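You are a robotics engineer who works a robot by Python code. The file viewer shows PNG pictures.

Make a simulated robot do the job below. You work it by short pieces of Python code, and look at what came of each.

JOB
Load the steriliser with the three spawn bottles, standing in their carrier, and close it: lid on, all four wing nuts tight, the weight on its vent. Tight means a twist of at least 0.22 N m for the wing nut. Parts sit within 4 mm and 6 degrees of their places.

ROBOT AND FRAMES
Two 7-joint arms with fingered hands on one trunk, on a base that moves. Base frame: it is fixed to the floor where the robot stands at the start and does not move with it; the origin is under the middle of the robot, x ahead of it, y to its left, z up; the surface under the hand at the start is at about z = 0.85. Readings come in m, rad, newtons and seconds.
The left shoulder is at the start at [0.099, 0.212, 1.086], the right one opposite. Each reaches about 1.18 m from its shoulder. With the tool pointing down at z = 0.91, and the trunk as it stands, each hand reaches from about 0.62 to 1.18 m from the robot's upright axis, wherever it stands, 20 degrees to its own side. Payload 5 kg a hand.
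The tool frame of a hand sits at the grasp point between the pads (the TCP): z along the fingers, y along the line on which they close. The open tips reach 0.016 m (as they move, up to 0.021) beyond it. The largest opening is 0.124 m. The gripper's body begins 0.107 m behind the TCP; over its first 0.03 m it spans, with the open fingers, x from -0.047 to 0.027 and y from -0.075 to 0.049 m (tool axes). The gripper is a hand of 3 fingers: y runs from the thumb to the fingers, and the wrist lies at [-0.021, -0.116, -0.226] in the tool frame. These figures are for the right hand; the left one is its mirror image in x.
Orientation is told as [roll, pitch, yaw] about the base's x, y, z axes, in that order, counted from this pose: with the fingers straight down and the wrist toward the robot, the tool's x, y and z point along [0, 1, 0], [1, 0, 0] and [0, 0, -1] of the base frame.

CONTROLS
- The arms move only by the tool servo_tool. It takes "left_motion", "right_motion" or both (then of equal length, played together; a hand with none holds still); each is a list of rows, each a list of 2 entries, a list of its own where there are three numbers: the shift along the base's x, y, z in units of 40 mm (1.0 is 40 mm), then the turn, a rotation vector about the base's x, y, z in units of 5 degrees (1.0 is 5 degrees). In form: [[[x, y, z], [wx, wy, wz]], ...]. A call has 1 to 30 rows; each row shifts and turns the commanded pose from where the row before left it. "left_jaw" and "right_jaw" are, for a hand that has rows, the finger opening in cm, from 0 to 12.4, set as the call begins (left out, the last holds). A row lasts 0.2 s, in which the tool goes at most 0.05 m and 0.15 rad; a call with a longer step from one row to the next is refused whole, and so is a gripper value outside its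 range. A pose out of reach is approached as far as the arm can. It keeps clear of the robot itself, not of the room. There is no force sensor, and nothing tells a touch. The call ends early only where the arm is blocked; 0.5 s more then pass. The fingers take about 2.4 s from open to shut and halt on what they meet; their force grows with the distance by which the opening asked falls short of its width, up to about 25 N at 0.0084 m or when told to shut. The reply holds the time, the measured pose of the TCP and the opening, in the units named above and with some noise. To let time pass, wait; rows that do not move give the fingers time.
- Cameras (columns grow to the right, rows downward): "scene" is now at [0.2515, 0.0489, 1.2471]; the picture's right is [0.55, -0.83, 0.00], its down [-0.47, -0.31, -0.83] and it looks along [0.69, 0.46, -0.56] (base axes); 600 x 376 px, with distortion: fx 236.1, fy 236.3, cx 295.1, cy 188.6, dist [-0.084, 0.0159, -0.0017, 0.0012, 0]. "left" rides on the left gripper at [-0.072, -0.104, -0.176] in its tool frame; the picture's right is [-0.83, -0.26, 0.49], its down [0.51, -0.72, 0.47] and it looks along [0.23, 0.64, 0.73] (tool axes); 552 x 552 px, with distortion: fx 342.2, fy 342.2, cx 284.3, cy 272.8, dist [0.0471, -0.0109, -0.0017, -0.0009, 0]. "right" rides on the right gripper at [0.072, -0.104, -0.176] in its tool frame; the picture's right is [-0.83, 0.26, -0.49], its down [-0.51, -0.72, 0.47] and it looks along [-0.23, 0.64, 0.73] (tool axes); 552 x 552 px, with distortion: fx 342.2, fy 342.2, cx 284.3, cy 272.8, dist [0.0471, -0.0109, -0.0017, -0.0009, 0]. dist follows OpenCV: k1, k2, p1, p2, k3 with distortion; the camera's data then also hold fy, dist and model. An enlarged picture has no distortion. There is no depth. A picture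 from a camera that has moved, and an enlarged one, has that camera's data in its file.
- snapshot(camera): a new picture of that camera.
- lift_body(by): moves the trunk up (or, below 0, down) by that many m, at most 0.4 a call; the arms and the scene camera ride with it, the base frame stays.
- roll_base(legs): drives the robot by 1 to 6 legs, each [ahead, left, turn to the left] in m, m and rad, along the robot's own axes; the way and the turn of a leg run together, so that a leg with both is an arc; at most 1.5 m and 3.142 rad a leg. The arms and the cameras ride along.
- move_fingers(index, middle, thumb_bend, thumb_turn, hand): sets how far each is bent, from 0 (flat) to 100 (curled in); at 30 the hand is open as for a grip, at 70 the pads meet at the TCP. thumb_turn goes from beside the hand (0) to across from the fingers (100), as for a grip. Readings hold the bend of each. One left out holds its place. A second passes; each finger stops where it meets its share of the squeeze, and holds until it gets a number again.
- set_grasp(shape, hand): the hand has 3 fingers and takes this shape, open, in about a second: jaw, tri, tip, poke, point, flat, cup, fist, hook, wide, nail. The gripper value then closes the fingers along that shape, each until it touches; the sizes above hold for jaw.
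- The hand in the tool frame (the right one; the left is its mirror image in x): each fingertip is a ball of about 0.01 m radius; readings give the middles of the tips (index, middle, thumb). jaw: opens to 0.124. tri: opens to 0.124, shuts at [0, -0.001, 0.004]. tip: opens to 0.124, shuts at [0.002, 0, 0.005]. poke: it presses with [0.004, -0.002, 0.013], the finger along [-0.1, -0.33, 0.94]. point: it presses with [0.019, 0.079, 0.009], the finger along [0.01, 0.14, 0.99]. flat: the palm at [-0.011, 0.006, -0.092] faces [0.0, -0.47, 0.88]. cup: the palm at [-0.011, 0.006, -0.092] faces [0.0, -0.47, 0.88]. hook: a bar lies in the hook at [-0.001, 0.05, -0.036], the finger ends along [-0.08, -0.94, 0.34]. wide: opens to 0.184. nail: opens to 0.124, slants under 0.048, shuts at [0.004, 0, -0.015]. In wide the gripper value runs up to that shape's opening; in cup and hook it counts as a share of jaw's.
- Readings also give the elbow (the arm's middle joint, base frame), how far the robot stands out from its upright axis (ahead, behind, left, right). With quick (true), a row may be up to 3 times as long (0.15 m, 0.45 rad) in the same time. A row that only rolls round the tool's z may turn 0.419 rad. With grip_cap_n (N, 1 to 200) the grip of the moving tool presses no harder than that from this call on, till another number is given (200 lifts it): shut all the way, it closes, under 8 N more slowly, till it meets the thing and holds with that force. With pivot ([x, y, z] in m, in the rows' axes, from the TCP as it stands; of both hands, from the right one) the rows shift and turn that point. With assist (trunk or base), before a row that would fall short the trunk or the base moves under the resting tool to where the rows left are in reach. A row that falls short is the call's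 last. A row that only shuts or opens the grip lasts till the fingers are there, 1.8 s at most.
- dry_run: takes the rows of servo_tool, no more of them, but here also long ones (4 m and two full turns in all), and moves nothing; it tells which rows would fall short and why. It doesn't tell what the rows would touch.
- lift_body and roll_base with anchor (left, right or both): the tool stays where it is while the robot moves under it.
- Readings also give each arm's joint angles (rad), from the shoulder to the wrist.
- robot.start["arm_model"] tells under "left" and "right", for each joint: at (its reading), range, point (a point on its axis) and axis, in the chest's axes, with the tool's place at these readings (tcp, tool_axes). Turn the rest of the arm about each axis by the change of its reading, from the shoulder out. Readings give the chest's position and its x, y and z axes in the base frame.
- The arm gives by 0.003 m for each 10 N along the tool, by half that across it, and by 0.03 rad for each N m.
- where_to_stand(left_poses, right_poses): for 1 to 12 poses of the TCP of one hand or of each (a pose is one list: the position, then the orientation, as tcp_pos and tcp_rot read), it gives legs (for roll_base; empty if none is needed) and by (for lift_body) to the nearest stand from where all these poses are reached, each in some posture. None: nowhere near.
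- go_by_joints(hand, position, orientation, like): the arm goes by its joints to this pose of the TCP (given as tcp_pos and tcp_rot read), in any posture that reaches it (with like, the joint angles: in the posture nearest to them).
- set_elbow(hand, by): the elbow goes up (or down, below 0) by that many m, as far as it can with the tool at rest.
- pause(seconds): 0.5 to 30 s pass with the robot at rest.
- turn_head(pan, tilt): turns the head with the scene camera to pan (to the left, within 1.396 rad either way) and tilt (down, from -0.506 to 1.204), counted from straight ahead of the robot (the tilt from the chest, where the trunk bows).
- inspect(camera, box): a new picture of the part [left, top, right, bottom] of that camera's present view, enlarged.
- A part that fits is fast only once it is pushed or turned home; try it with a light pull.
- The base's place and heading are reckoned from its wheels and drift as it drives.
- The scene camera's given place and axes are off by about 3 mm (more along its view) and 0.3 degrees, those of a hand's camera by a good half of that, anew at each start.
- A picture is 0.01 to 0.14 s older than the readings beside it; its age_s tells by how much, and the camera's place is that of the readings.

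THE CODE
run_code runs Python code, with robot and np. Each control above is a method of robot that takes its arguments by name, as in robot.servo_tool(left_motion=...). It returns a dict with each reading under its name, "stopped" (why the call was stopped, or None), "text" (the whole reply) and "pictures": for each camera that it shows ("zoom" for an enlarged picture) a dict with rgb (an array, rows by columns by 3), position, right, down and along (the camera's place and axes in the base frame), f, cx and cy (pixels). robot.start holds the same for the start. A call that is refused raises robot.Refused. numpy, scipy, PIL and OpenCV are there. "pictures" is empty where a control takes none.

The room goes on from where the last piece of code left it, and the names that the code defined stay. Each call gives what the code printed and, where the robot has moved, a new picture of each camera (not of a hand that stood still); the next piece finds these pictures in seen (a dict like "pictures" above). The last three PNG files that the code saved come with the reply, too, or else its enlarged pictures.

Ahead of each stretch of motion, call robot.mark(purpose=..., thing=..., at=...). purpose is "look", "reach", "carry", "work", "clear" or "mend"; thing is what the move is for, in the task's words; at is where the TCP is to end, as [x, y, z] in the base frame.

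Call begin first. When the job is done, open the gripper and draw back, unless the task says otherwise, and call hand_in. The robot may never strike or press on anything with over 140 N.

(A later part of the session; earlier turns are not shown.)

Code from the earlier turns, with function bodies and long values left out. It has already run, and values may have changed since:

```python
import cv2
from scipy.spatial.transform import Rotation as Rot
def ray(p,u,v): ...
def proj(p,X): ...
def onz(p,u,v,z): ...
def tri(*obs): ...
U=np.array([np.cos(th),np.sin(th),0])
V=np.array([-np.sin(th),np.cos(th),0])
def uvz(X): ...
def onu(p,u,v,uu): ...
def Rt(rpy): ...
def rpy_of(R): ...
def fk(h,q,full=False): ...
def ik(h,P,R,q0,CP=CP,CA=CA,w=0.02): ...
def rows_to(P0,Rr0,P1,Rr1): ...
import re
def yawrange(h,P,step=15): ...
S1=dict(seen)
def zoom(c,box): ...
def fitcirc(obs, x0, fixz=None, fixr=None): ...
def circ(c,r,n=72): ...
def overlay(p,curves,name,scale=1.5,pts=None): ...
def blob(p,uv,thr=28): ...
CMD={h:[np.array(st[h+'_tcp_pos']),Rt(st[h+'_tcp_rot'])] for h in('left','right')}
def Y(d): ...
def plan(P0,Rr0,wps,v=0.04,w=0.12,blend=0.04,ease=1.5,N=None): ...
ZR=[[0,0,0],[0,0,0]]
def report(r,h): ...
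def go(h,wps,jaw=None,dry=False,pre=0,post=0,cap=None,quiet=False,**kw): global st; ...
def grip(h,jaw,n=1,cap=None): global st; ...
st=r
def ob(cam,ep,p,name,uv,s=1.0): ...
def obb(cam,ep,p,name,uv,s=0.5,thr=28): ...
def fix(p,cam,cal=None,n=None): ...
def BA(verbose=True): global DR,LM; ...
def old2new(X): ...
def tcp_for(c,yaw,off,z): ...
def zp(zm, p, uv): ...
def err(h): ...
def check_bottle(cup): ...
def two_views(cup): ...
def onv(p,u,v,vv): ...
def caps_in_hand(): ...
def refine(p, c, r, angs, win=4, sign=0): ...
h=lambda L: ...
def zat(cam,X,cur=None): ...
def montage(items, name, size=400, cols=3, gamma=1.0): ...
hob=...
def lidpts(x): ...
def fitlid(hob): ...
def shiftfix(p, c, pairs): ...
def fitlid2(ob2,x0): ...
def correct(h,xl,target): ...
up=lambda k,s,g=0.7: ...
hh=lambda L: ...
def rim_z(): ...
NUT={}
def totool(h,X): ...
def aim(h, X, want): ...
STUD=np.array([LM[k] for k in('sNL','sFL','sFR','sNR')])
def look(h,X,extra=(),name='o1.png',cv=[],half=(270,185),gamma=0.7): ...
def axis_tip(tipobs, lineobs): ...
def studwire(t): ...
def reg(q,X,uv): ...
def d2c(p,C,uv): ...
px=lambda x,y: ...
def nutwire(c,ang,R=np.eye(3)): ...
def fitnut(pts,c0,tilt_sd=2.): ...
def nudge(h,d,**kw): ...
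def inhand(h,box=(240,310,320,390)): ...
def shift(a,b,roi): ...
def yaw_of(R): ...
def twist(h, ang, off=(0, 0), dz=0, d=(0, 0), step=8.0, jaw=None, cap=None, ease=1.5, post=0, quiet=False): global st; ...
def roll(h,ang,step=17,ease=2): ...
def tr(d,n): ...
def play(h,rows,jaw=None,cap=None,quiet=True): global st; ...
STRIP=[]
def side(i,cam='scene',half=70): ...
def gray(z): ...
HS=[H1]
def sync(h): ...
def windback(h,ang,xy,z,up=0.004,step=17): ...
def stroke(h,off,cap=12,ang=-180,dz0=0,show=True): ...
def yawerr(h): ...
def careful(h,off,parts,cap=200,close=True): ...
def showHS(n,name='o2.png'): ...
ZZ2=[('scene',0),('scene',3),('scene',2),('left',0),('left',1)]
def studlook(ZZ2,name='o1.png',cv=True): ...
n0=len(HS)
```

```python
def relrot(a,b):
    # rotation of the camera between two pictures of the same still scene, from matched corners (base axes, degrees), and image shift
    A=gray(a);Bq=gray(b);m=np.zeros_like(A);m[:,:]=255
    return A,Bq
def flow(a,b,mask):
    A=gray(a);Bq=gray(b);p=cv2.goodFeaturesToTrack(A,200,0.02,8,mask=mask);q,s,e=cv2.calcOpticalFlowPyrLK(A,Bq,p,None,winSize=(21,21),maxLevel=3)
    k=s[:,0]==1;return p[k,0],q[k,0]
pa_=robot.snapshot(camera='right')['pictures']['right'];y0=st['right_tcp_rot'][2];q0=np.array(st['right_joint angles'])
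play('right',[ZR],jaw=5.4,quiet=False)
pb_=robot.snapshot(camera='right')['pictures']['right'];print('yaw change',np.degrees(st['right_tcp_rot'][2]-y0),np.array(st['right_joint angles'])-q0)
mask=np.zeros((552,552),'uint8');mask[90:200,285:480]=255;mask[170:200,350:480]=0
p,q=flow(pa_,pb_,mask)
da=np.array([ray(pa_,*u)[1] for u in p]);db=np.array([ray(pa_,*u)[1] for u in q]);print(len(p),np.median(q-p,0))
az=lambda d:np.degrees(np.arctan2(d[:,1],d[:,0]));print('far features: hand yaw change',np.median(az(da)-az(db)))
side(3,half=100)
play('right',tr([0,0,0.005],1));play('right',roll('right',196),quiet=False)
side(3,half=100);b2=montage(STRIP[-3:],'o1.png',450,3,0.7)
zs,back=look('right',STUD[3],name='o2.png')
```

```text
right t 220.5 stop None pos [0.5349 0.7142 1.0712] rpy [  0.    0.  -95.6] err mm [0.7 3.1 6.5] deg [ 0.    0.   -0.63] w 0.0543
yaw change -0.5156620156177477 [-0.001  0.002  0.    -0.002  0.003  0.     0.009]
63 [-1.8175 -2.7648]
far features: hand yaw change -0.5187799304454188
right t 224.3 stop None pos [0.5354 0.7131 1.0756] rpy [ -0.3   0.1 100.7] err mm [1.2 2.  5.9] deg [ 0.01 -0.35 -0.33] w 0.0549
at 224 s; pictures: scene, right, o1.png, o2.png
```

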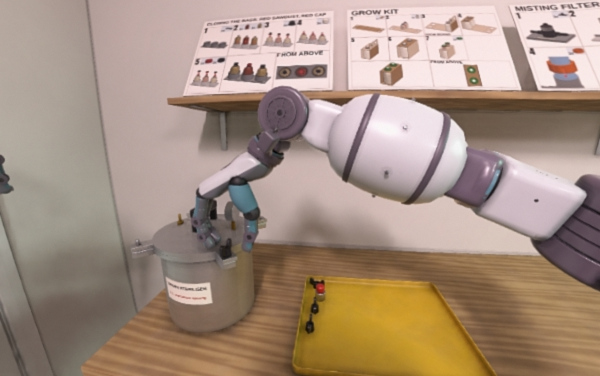

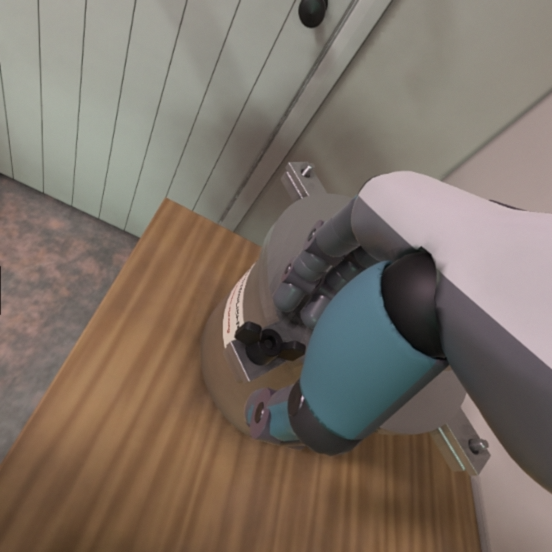

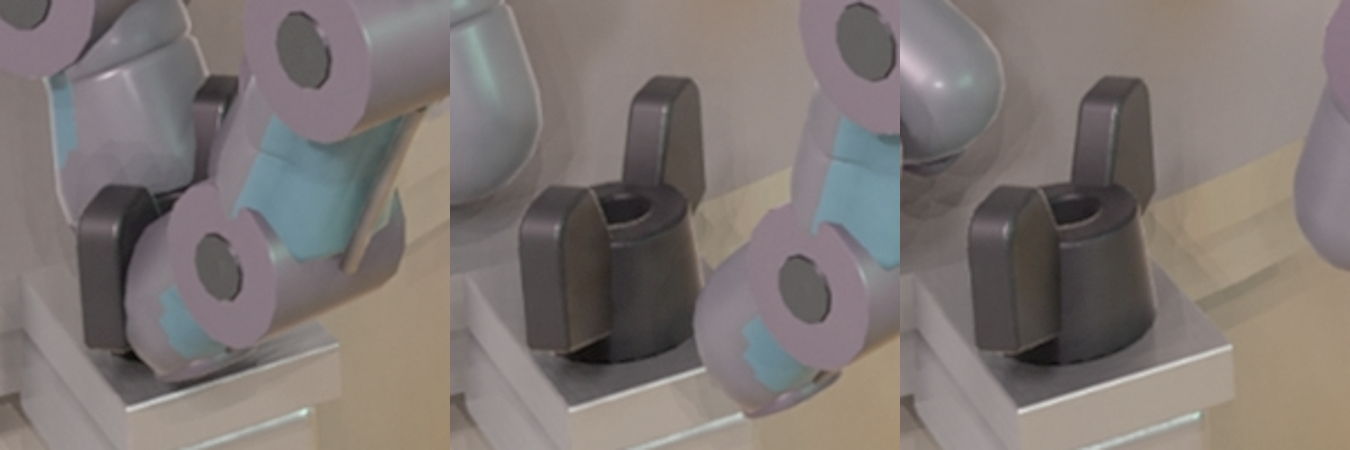

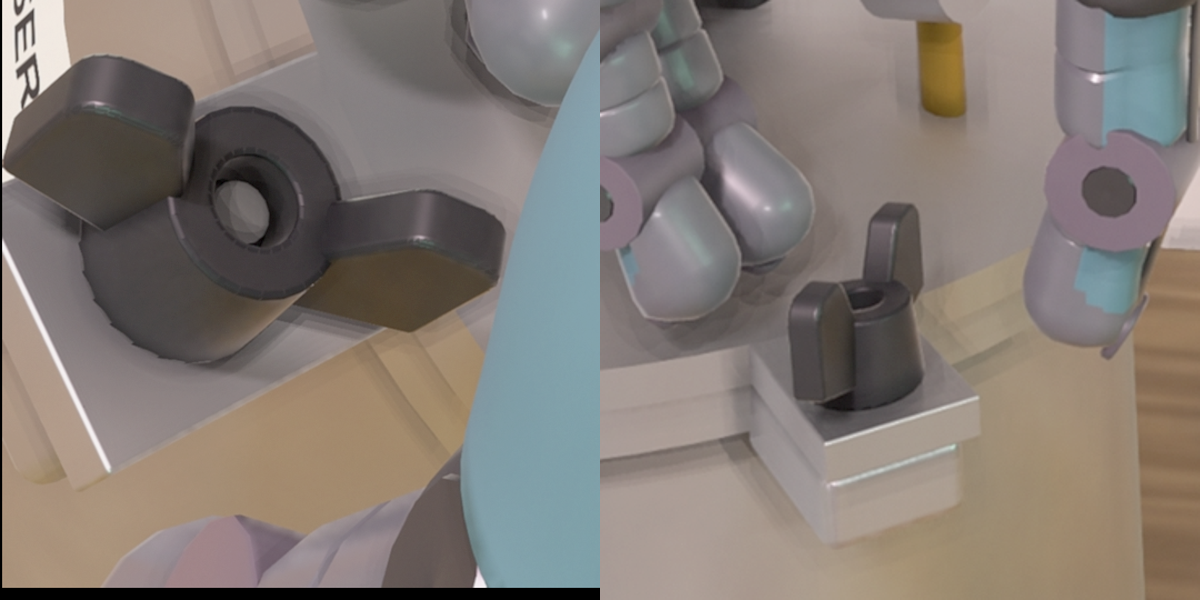

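```python
X=onz(*back(256,202),1.0675);print(X,totool('right',X),tri(back(256,202),back(867,297)))
Xs=tri(back(256,202),back(867,297))[0];Xs=(Xs+X)/2
t=aim('right',Xs,(-0.0025,0.0012,0.003));print(t-CMD['right'][0])
play('right',tr(t-CMD['right'][0],2),quiet=False)
n0=len(HS);done,stall=careful('right',(-0.002,0.0005),[-22])
side(3,half=100)
b2=montage(STRIP[-2:],'o1.png',450,2,0.7)
showHS(len(HS)-n0)
```

```text
[0.5291 0.715  1.0675] [0.0059 0.003  0.0081] (array([0.5293, 0.7131, 1.0687]), array([1.1, 1.1]))
[-0.0085 -0.0007 -0.0045]
right t 225.1 stop None pos [0.5255 0.7126 1.0714] rpy [ -0.2   0.1 100.6] err mm [-0.2  2.2  6.2] deg [-0.01 -0.24 -0.45] w 0.0549
start [  9.1  12.9 -14.8  12.3   0.6 -14.1] -0.56 0.0119
-22 [  7.8   9.7 -15.   16.   -4.6 -16.9] yaw err 0.01 w 0.0095 pos [0.5236, 0.7146, 1.0709]
at 229 s; pictures: scene, right, o1.png, o2.png
```

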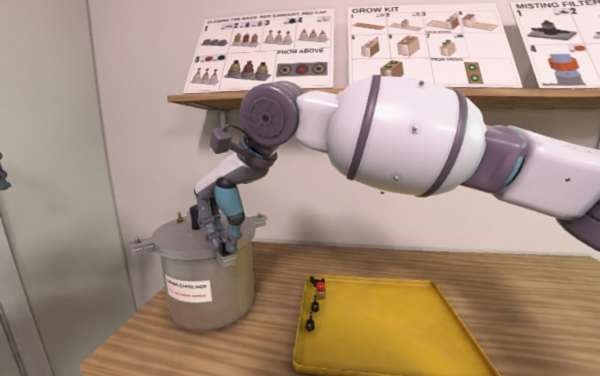

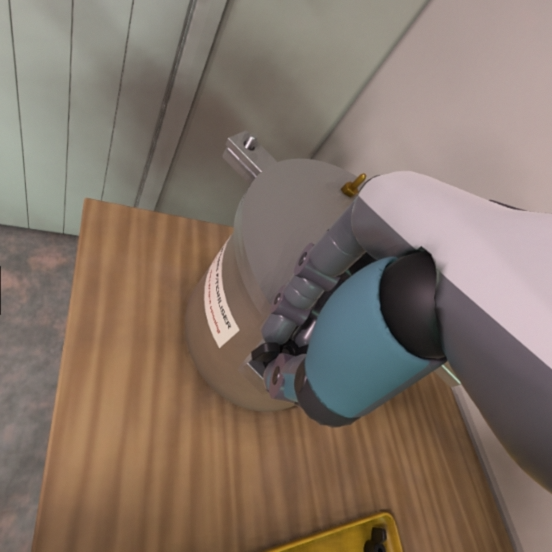

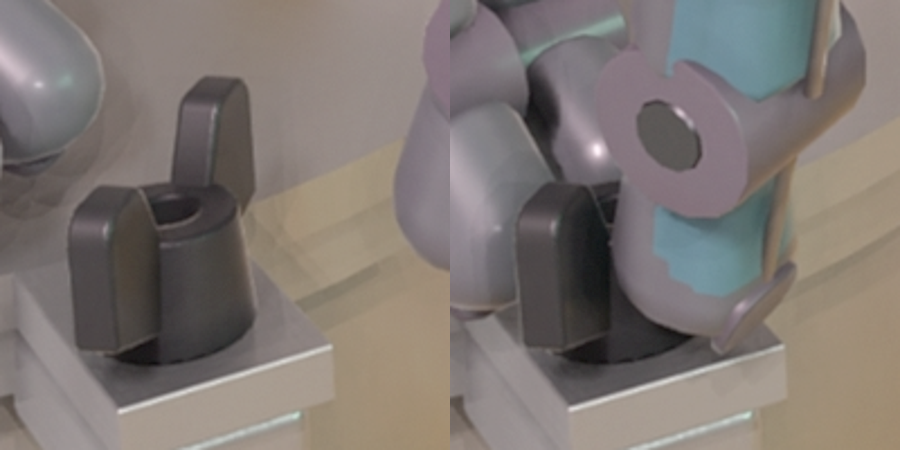

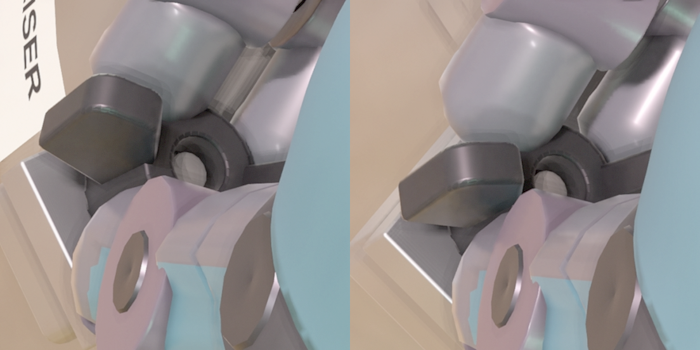

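```python
def release(h,jaw=5.4):
    a=robot.snapshot(camera=h)['pictures'][h];r0=st
    play(h,[ZR],jaw=jaw)
    dy=np.degrees(Rot.from_matrix(Rt(st[h+'_tcp_rot'])@Rt(r0[h+'_tcp_rot']).T).as_rotvec())
    print('spring-back deg',dy.round(2),'-> N m',round(-np.radians(dy[2])/0.03,2),'shift mm',((np.array(st[h+'_tcp_pos'])-r0[h+'_tcp_pos'])*1000).round(1),'joints',np.array(st[h+'_joint angles'])-r0[h+'_joint angles'])
n0=len(HS);done,stall=careful('right',(-0.002,0.0005),[-12],close=False)
side(3,half=100)
release('right')
side(3,half=100)
b2=montage(STRIP[-3:],'o1.png',450,3,0.7)
showHS(len(HS)-n0)
```

```text
start [  7.8   9.7 -15.   16.   -4.6 -16.9] 0.01 0.0095
-12 [  9.5   7.8 -13.7  17.2  -4.6 -16.9] yaw err 0.67 w 0.0102 pos [0.5235, 0.715, 1.0714]
spring-back deg [ 0.1   0.08 -1.03] -> N m 0.6 shift mm [ 4.1 -2.1 -1.7] joints [ 0.004  0.001 -0.004  0.002 -0.008 -0.005  0.019]
at 232 s; pictures: scene, right, o1.png, o2.png
```

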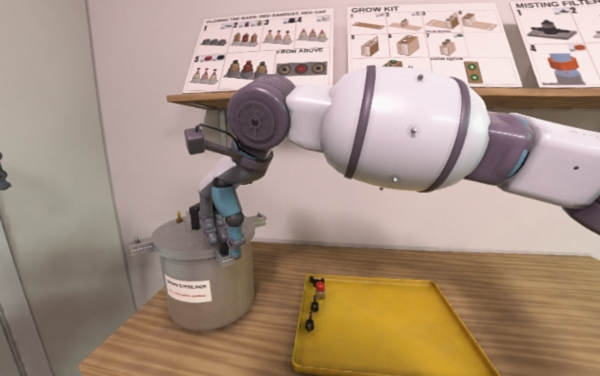

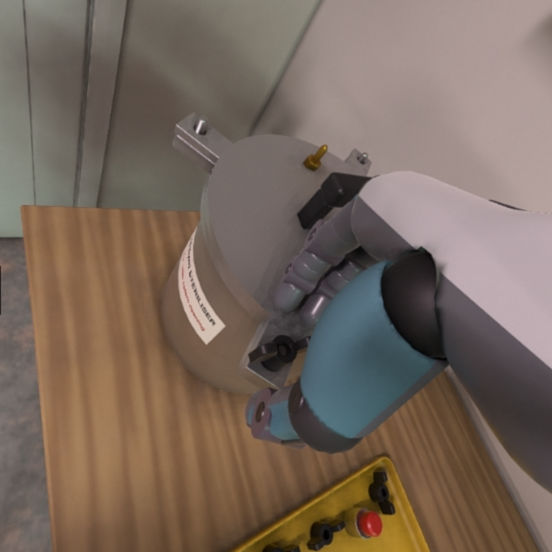

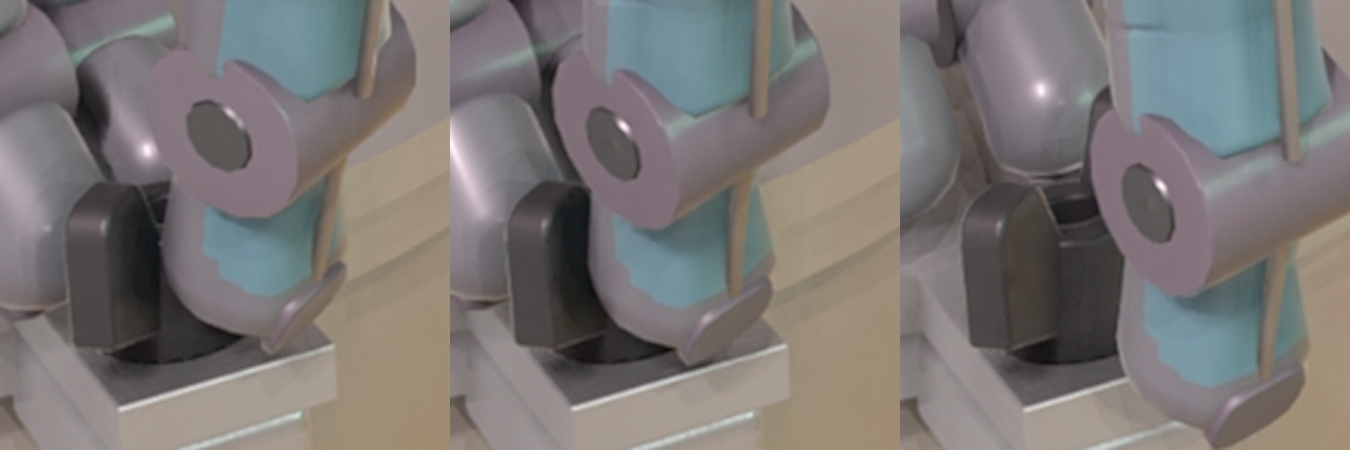

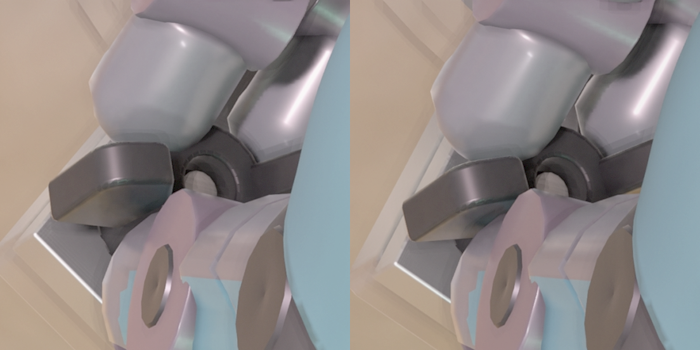

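```python
ZZ2=[('scene',0),('scene',1),('scene',2),('left',0),('left',1),('right',0)]
raw,back=studlook(ZZ2)
def yawrange(h,P,y0,step=10,n=14):
    out=[]
    for sg in (1,-1):
        rows=[rows_to(CMD[h][0],CMD[h][1],CMD[h][0]+[0,0,0.06],CMD[h][1]),rows_to(CMD[h][0]+[0,0,0.06],CMD[h][1],P,Y(y0))]+[[[0,0,0],[0,0,sg*step/5]]]*n
        t=robot.dry_run(**{h+'_motion':[[[float(x) for x in a],[float(x) for x in b]] for a,b in rows]})['text'].split('\n')[0]
        m=re.search(r'rows? (\d+)',t) if 'short' in t else None
        out.append(y0+sg*step*(int(m.group(1))-3) if m else y0+sg*step*n)
    return out
for i in (0,1,2):
    print(i,yawrange('right',STUD[i]+[0,0,0.012],55))
print('n3',yawrange('right',NUT[3][0]+[0,0,0.003],110,n=3),'n4',yawrange('right',NUT[4][0]+[0,0,0.003],-10,n=3))
```

```text
0 [165, -15]
1 [85, 25]
2 [135, -55]
n3 [140, 80] n4 [20, -40]
at 232 s; pictures: scene, o1.png
```

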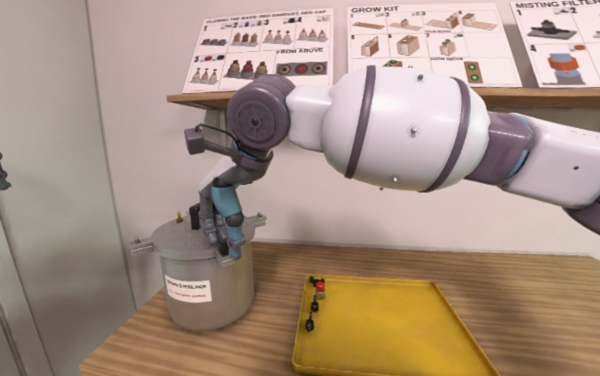

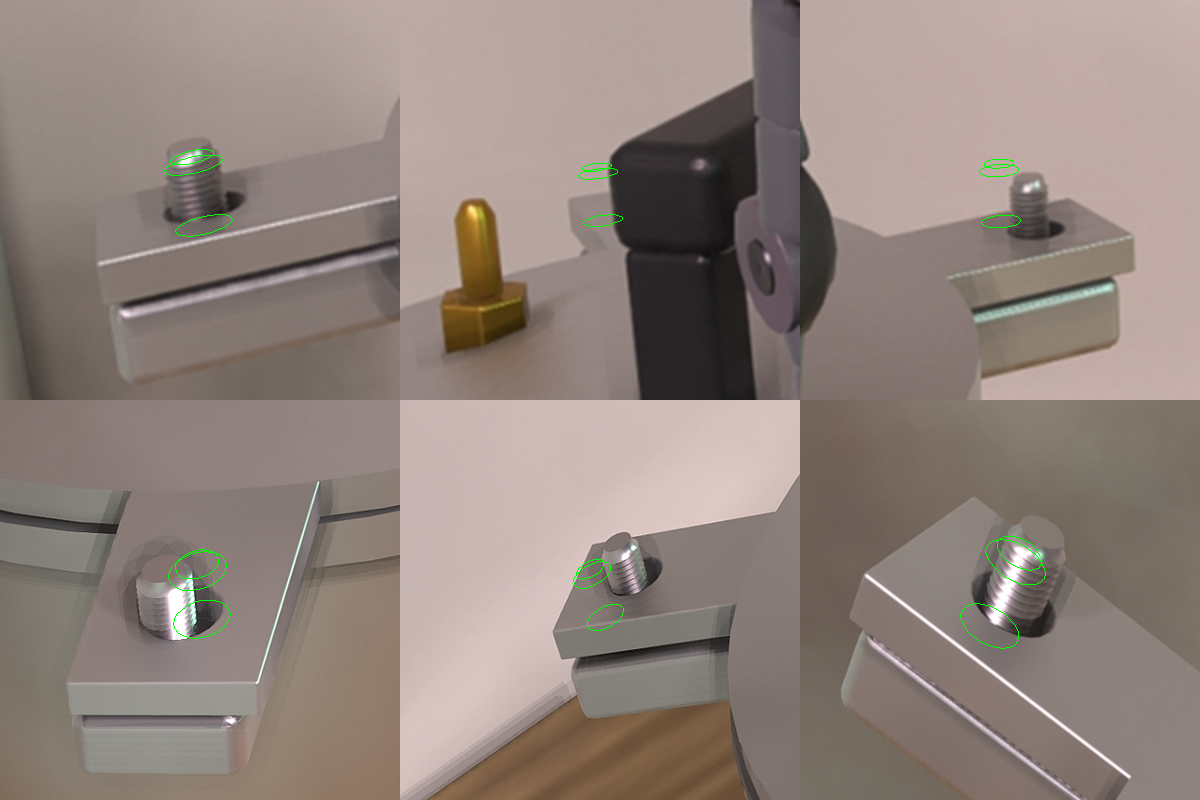

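```python
def fullpic(z,cam):
    f=dict(S1[cam]);f.update({k:z[k] for k in('position','right','down','along')});return fix(f,cam)
rk=fullpic(hob[5][1],'right')
K,e=tri((fix(S1['left'],'left'),137,424),(rk,281,57));print('door knob',uvz(K),e)
K2,e=tri((fix(S1['left'],'left'),111,439),(rk,288,48));print('rose',uvz(K2),e)
print('left elbow',uvz(np.array(st['left_elbow'])),'left tcp',uvz(np.array(st['left_tcp_pos'])),'robot',uvz(np.r_[st['robot x, y, heading'][:2],0]))
CPn=np.array(st['chest position']);CAn=np.array(st['chest axes']).T;q=np.array(st['left_joint angles'])
for s in np.linspace(0,1,5)[1:]:
    sh=s*(0.03*U+0.12*V);q,ep,er=ik('left',np.array(st['left_tcp_pos']),Rt(st['left_tcp_rot']),q,CPn+sh,CAn,w=0.01)
    print(q.round(2),round(ep,4),uvz(CPn+sh+CAn@fk('left',q,True)[2][3]))
S_=np.array([tri(back(188,146),back(166,566))[0],onz(*back(619,541),1.064),onz(*back(1028,177),1.064),onz(*back(1040,530),1.064)]);print(S_)
```

```text
door knob [0.6661 1.2546 1.0197] [0.1 0.1]
rose [0.6645 1.2997 1.0227] [0.8 0.8]
left elbow [0.1908 1.0231 1.0569] left tcp [0.5622 0.9486 1.1878] robot [0.0605 0.3341 0.    ]
[ 0.69  1.48  0.91  1.91  1.6  -1.88  0.28] 0.0 [0.1976 1.0543 1.0565]
[ 0.69  1.49  0.91  1.97  1.63 -1.88  0.36] 0.0 [0.2049 1.0843 1.0598]
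[ 0.7   1.5   0.91  2.03  1.66 -1.88  0.43] 0.0 [0.2121 1.1144 1.0659]
[ 0.7   1.52  0.91  2.09  1.7  -1.87  0.51] 0.0 [0.2191 1.1444 1.0751]
[[0.4748 0.9067 1.0645]
 [0.668  0.9612 1.064 ]
 [0.7242 0.7679 1.064 ]
 [0.4758 0.9091 1.064 ]]
at 232 s; pictures: none, as the robot has not moved
```

```python
def resync(h,yaw):
    CMD[h][0]=np.array(st[h+'_tcp_pos']);CMD[h][1]=Rt(st[h+'_tcp_rot'])
resync('right',0)
p0=CMD['right'][0].copy();c3,a3=NUT[3];yaw3=a3+90
t=tcp_for(c3,yaw3,(-0.002,0.002),0.903)
robot.mark(purpose='clear',thing='wing nut 1',at=list(p0+[0,0,0.035]))
go('right',[(p0+[0,0,0.03],None)],v=0.02,ease=1)
robot.mark(purpose='reach',thing='wing nut 2',at=[t[0],t[1],0.874])
r=go('right',[(p0-0.11*V+0.04*U+[0,0,0.035],90),(t+[0,0,0.09],yaw3),(t,yaw3)],jaw=3.2,v=0.04,ease=2,blend=0.04);print(r['right_joint angles'])
zs,back=look('right',c3,cv=nutwire(c3,a3))
```

```text
right t 232.8 stop None pos [0.5249 0.7131 1.099 ] rpy [-0.1 -0.1 66.6] err mm [-2.7  0.2 -0.7] deg [0. 0. 0.] w 0.0548
right t 235.6 stop None pos [0.6782 0.5874 0.9045] rpy [  0.1   0.1 109.7] err mm [-0.4  0.6  1.5] deg [-0.07  0.03 -0.3 ] w 0.0312
[2.087, 0.538, -1.314, 1.576, 1.848, -1.241, -0.642]
at 236 s; pictures: scene, right, o1.png
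```

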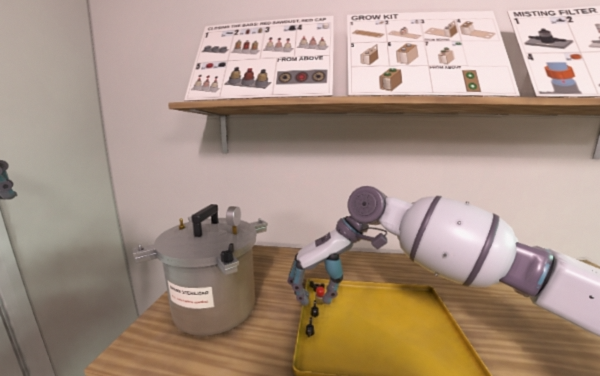

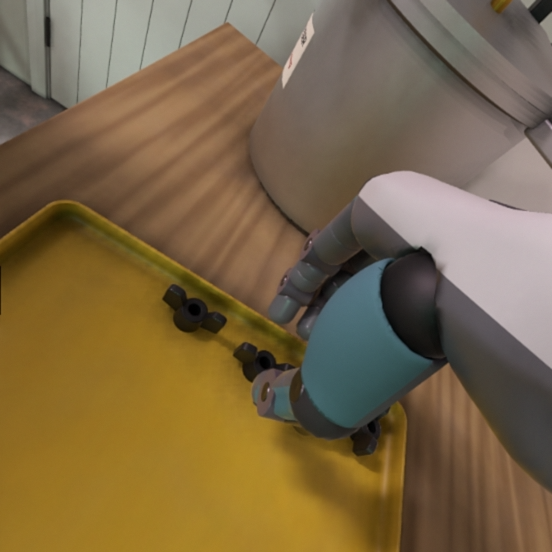

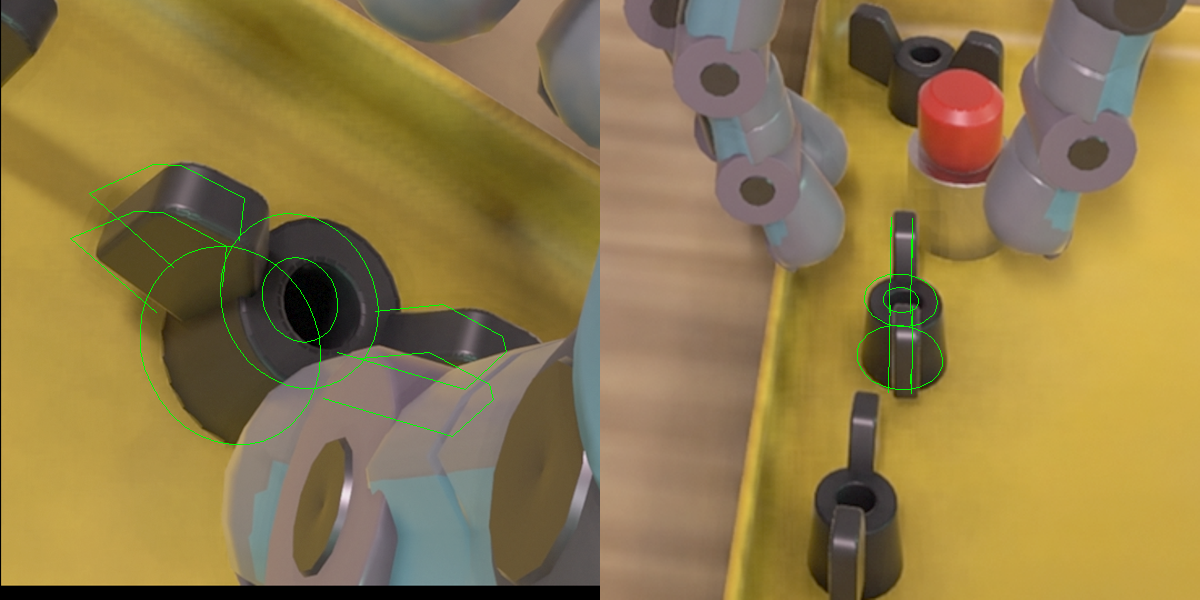

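```python
Xn=onz(*back(321,304),0.8708);print(totool('right',Xn),Xn,onz(*back(903,300),0.8708))
t=aim('right',Xn,(-0.002,0.0022,0.0025))
r=go('right',[([t[0],t[1],0.893],None),(t,None)],v=0.008,jaw=2.1,blend=0.005,post=1);print(r['right_fingertips'])
zs,back=look('right',Xn)
```

```text
[-0.0044  0.002   0.0337] [0.6816 0.5907 0.8708] [0.68   0.5889 0.8708]
right t 237.5 stop None pos [0.6792 0.5874 0.8779] rpy [ -0.3  -0.2 109.8] err mm [-1.7  0.   6.1] deg [ 0.26 -0.21 -0.19] w 0.0203
[[0.008, 0.0203, 0.0048], [-0.0154, 0.0175, 0.0047], [0.0001, -0.0203, 0.0041]]
at 238 s; pictures: scene, right, o1.png
```

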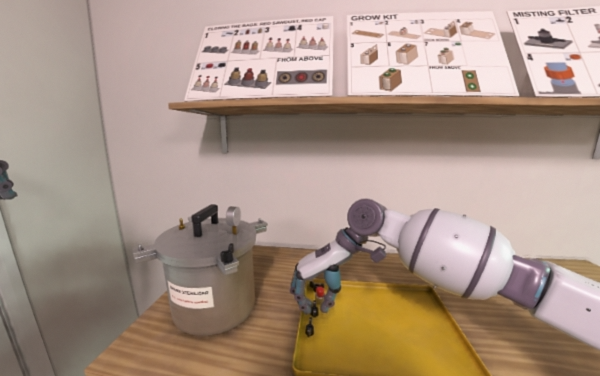

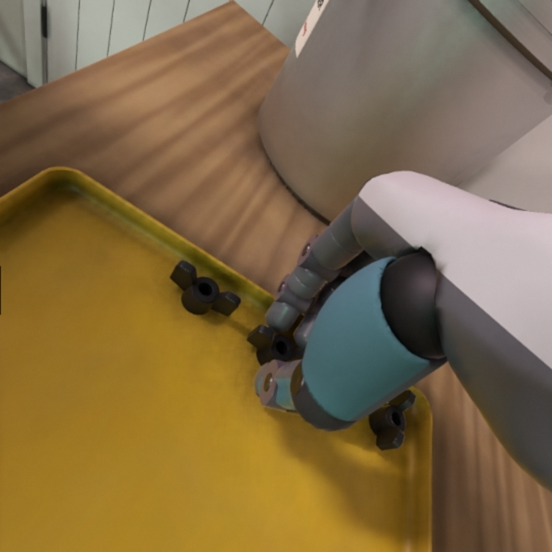

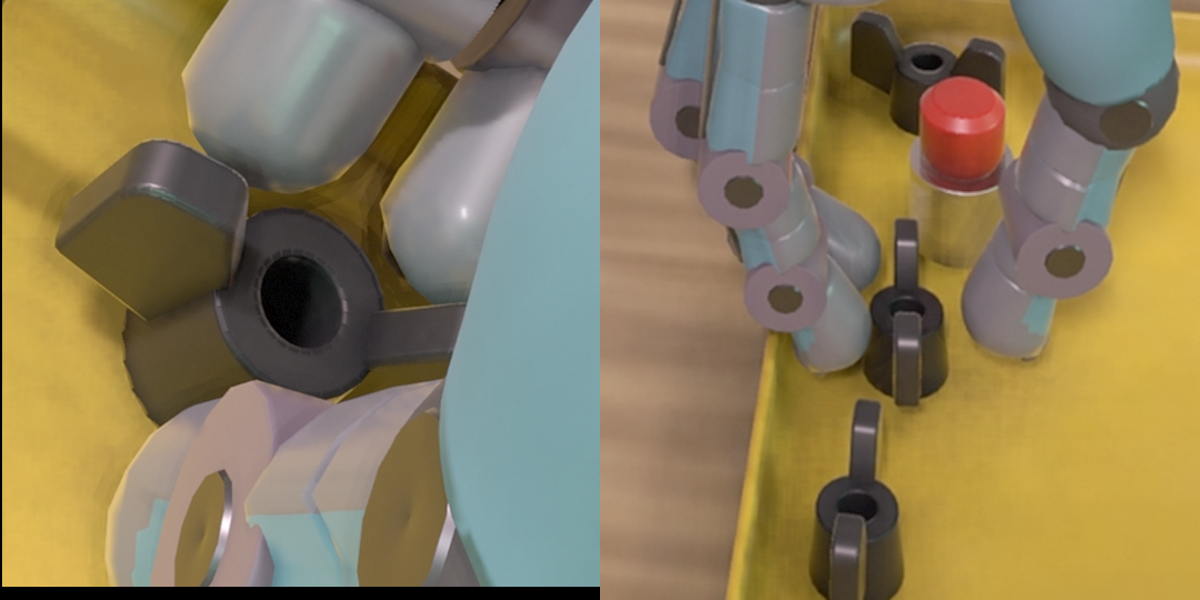

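```python
Xn=onz(*back(302,301),0.8708);print(totool('right',Xn),Xn)
robot.mark(purpose='mend',thing='wing nut 2',at=[0.68,0.587,0.8745])
play('right',tr([0,0,0.006],1)+[ZR],jaw=1.55,quiet=False);print(st['right_fingertips'])
zs,back=look('right',Xn)
```

```text
[-0.0036  0.0023  0.0071] [0.6818 0.5908 0.8708]
right t 238.5 stop None pos [0.6779 0.5868 0.8807] rpy [  0.    0.2 109.7] err mm [-3.  -0.6  2.9] deg [-0.16 -0.06 -0.36] w 0.015
[[0.0079, 0.0119, 0.0024], [-0.0161, 0.0153, 0.0039], [0.0007, -0.0093, 0.001]]
at 238 s; pictures: scene, right, o1.png
```

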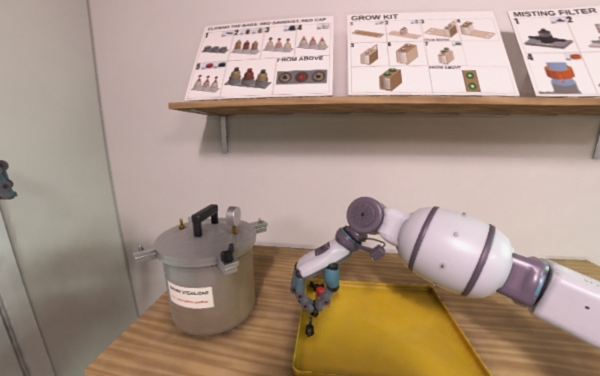

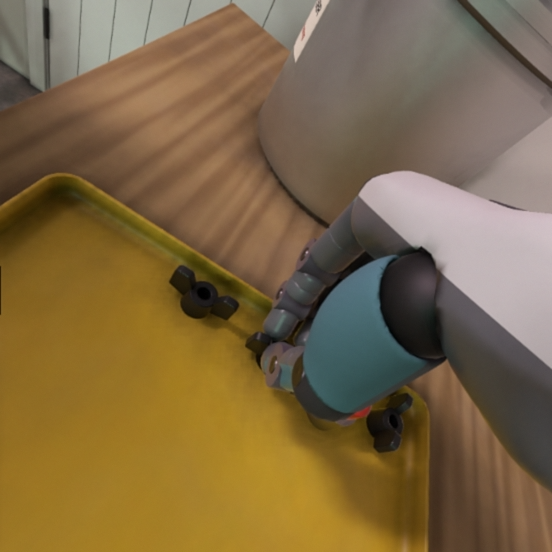

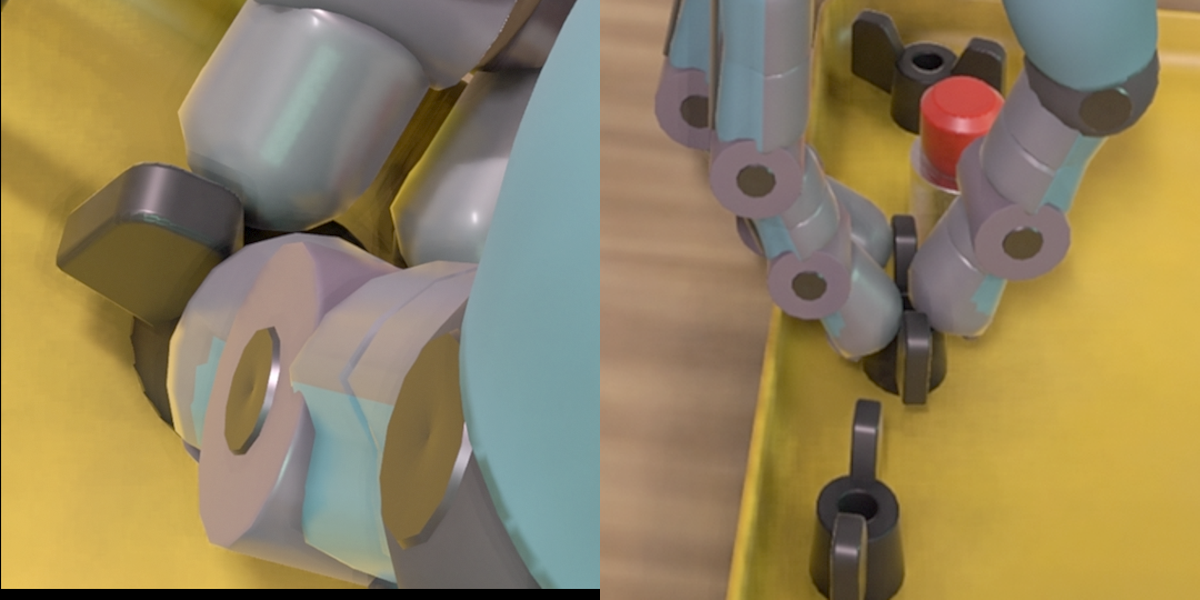

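```python
play('right',[ZR],jaw=2.0,quiet=False);print(st['right_fingertips'])
zs,back=look('right',Xn)
```

```text
right t 239.4 stop None pos [0.6787 0.5875 0.8793] rpy [  0.    0.2 109.7] err mm [-2.2  0.1  1.5] deg [-0.16 -0.06 -0.36] w 0.0188
[[0.0079, 0.0182, 0.0061], [-0.0155, 0.0193, 0.0052], [0.0001, -0.021, 0.0027]]
at 239 s; pictures: scene, right, o1.png
```

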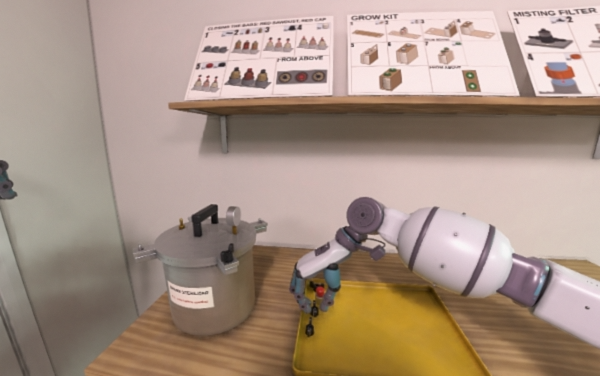

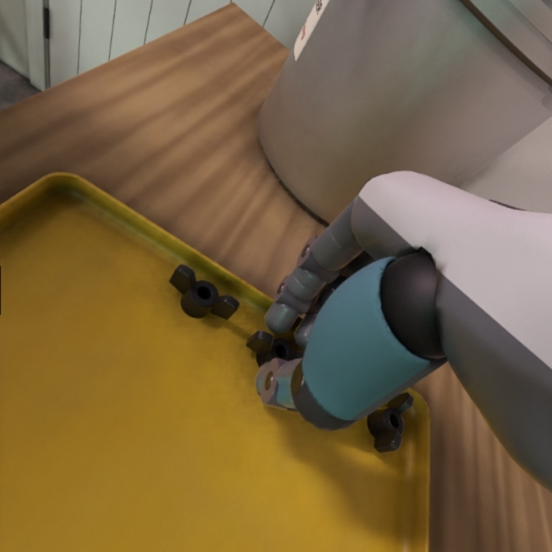

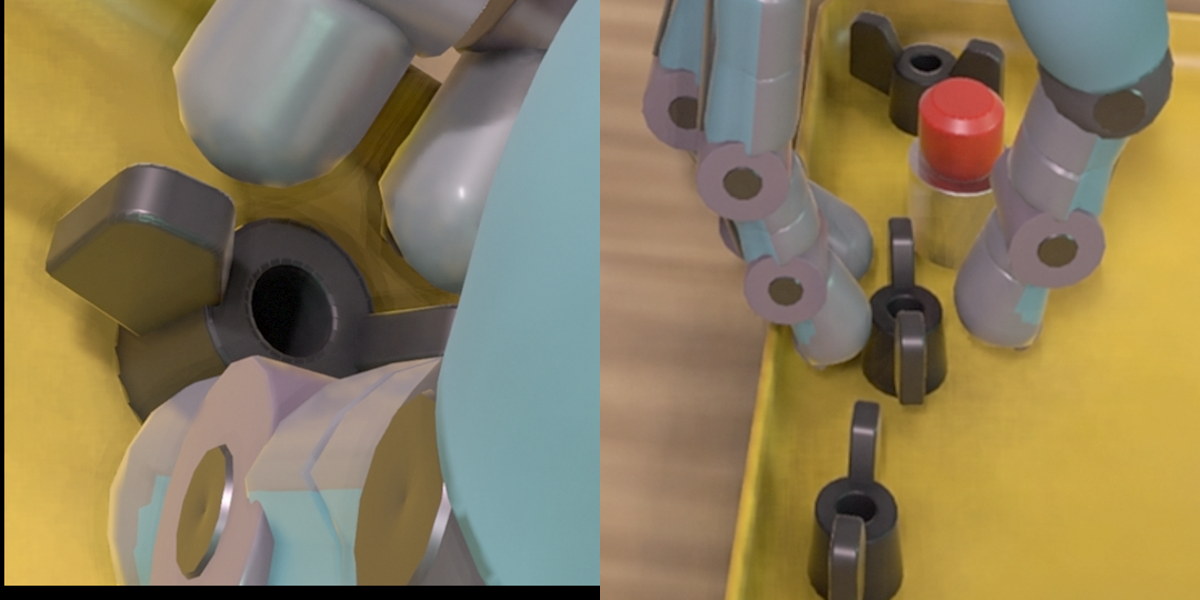

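```python
yv=Y(110)[:,1];xv=Y(110)[:,0]
play('right',tr(-0.0035*yv-0.001*xv,1)+tr([0,0,-0.004],2)+[ZR],quiet=False);print(st['right_fingertips'])
zs,back=look('right',Xn)
```

```text
right t 240.6 stop None pos [0.6827 0.5846 0.8776] rpy [ -0.1   0.1 109.7] err mm [-0.3  0.2  3.8] deg [-0.01 -0.13 -0.36] w 0.0192
[[0.0079, 0.0182, 0.0061], [-0.0155, 0.0193, 0.0052], [0.0001, -0.021, 0.0027]]
at 241 s; pictures: scene, right, o1.png
```

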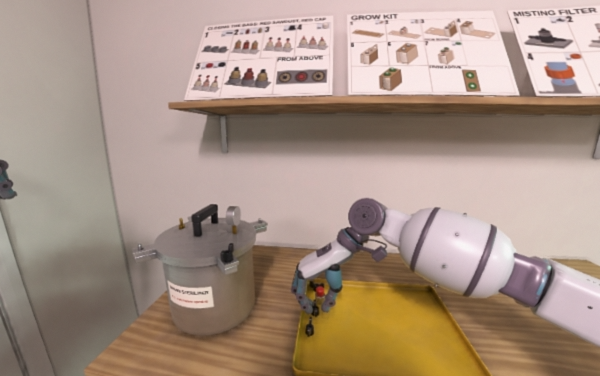

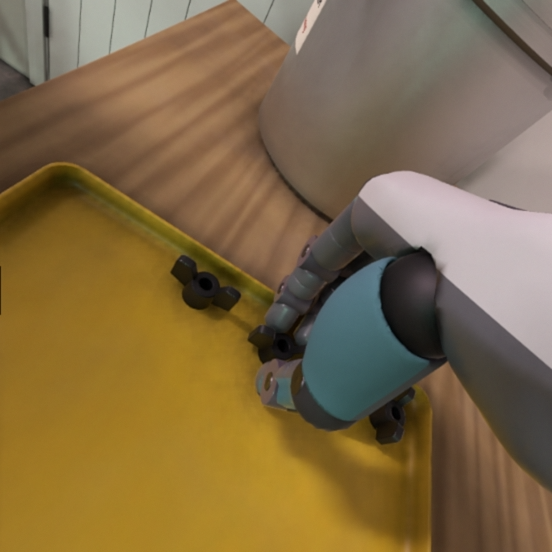

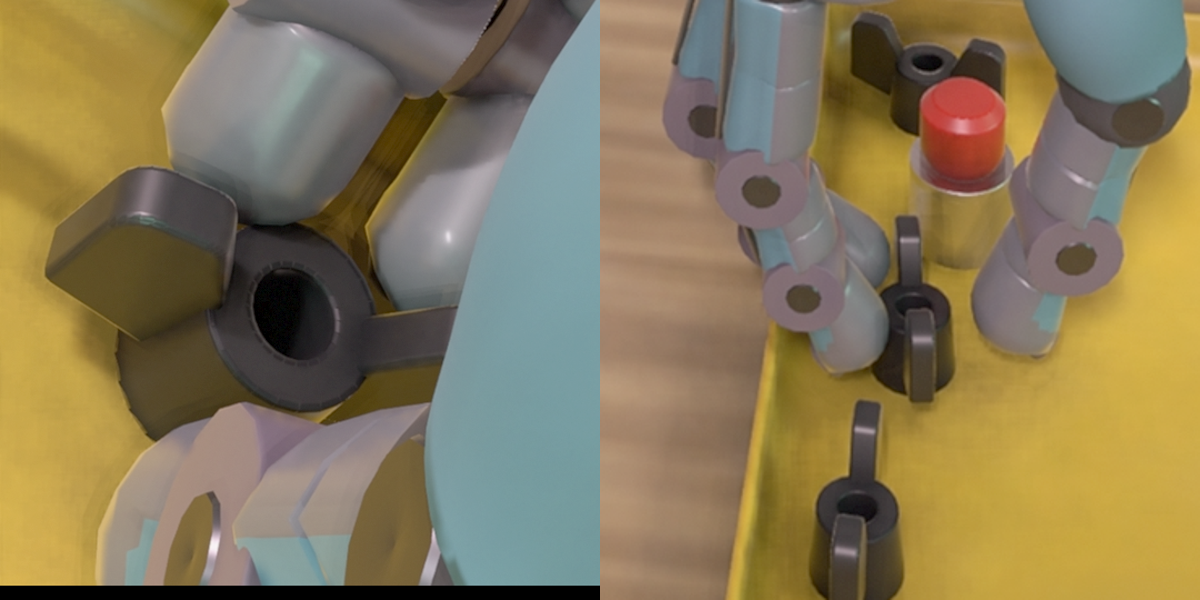

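```python
play('right',tr([0,0,-0.003],2)+[ZR],quiet=False);print(st['right_fingertips'])
zs,back=look('right',Xn)
```

```text
right t 241.3 stop None pos [0.6824 0.5854 0.8762] rpy [ -0.2  -0.2 109.9] err mm [-0.6  1.   5.4] deg [ 0.22 -0.1  -0.13] w 0.0193
[[0.0079, 0.0182, 0.0061], [-0.0144, 0.0191, 0.0052], [0.0001, -0.021, 0.0027]]
at 241 s; pictures: scene, o1.png
```

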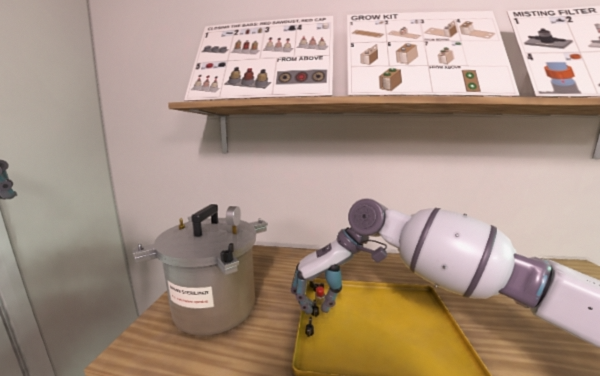

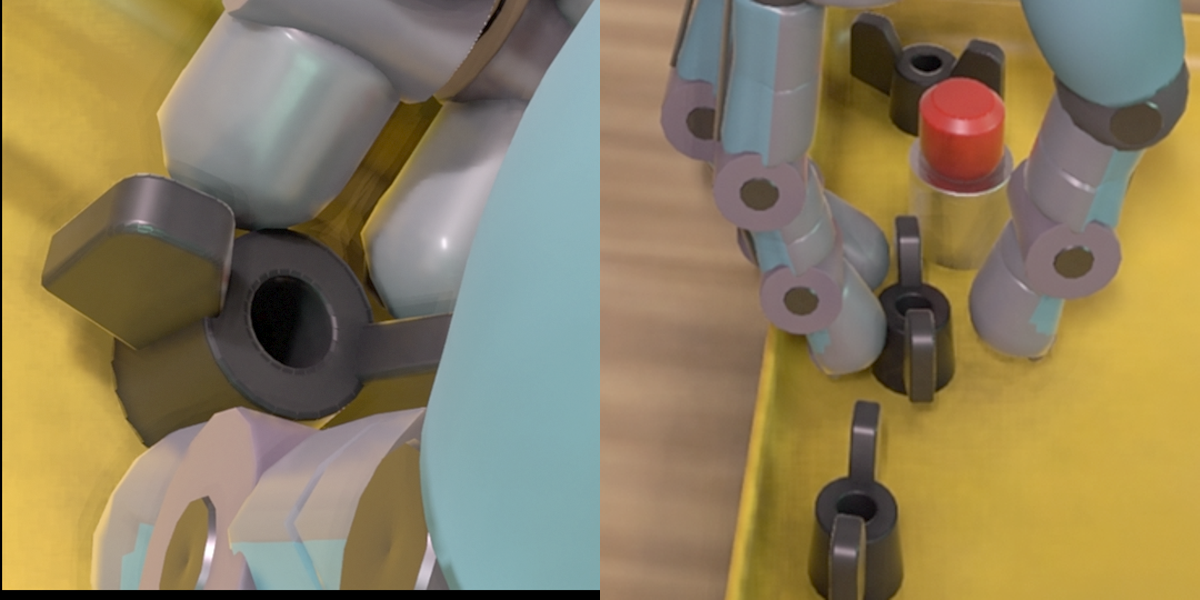

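```python
play('right',tr([0,0,0.002],1)+tr(-0.004*yv,3)+[ZR],quiet=False);print(st['right_fingertips'])
zs,back=look('right',Xn)
```

```text
right t 242.4 stop None pos [0.683  0.5813 0.8748] rpy [ -0.1  -0.1 109.9] err mm [-1.4  0.6  2. ] deg [ 0.09 -0.09 -0.13] w 0.0201
[[0.0079, 0.0182, 0.0061], [-0.0148, 0.021, 0.0053], [0.0001, -0.021, 0.0027]]
at 242 s; pictures: scene, right, o1.png
```

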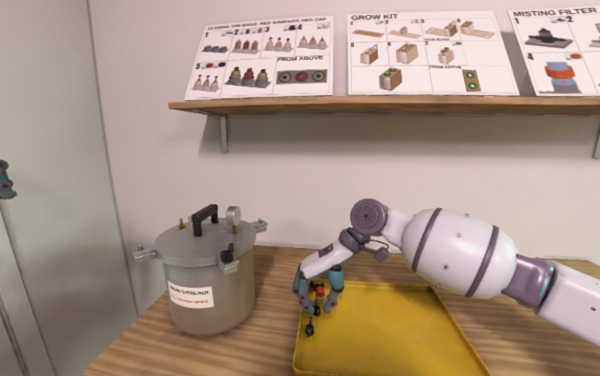

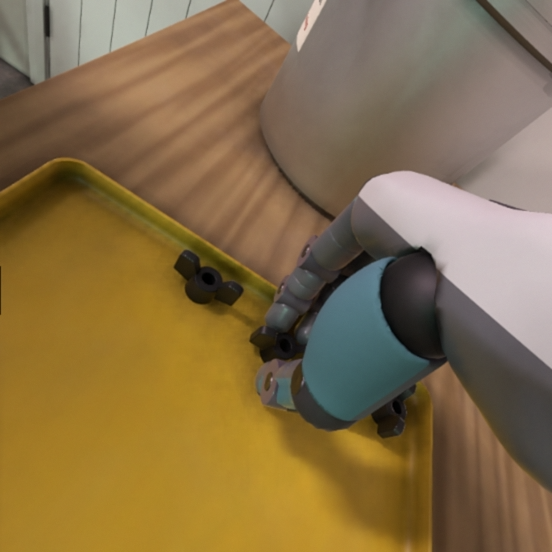

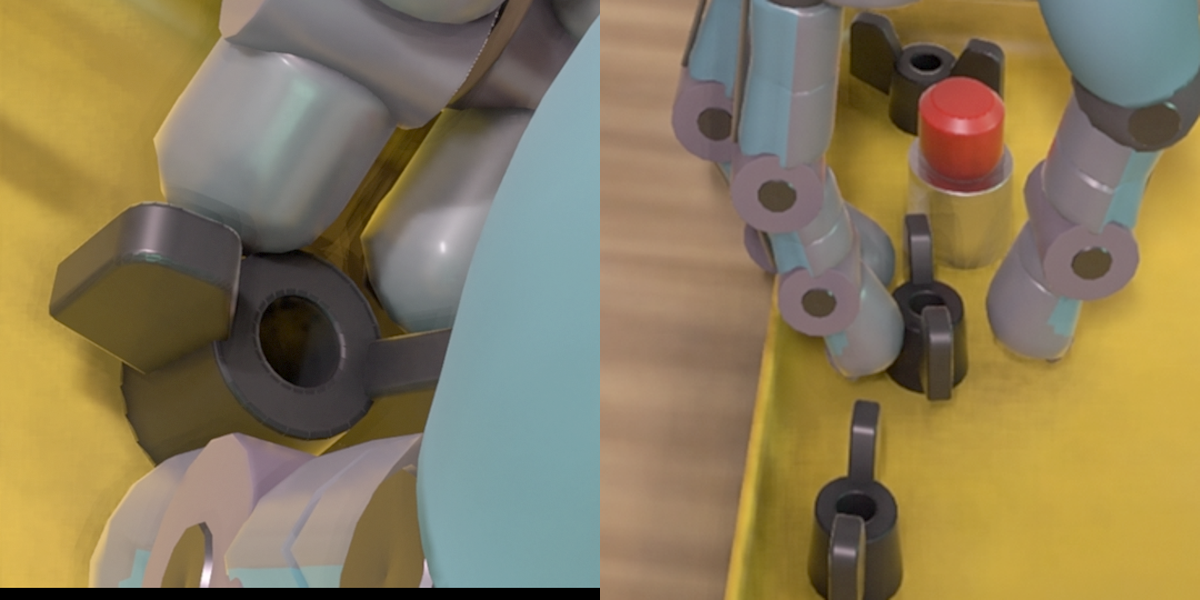

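```python
robot.mark(purpose='reach',thing='wing nut 2',at=list(CMD['right'][0]))
play('right',tr(0.0015*yv+[0,0,0.0005],2)+[ZR]*2,jaw=0,cap=12,quiet=False);print(st['right_fingertips'])
zs,back=look('right',Xn)
HS.append(inhand('right'));REFn=HS[-1]
```

```text
right t 244.2 stop None pos [0.6828 0.5835 0.8741] rpy [ -0.1   0.1 109.8] err mm [-1.1  1.4  0.8] deg [-0.09 -0.09 -0.19] w 0.0078
[[0.0083, 0.0116, 0.0049], [-0.0145, 0.0141, 0.005], [-0.0003, -0.0141, 0.0023]]
at 244 s; pictures: scene, right, o1.png
```

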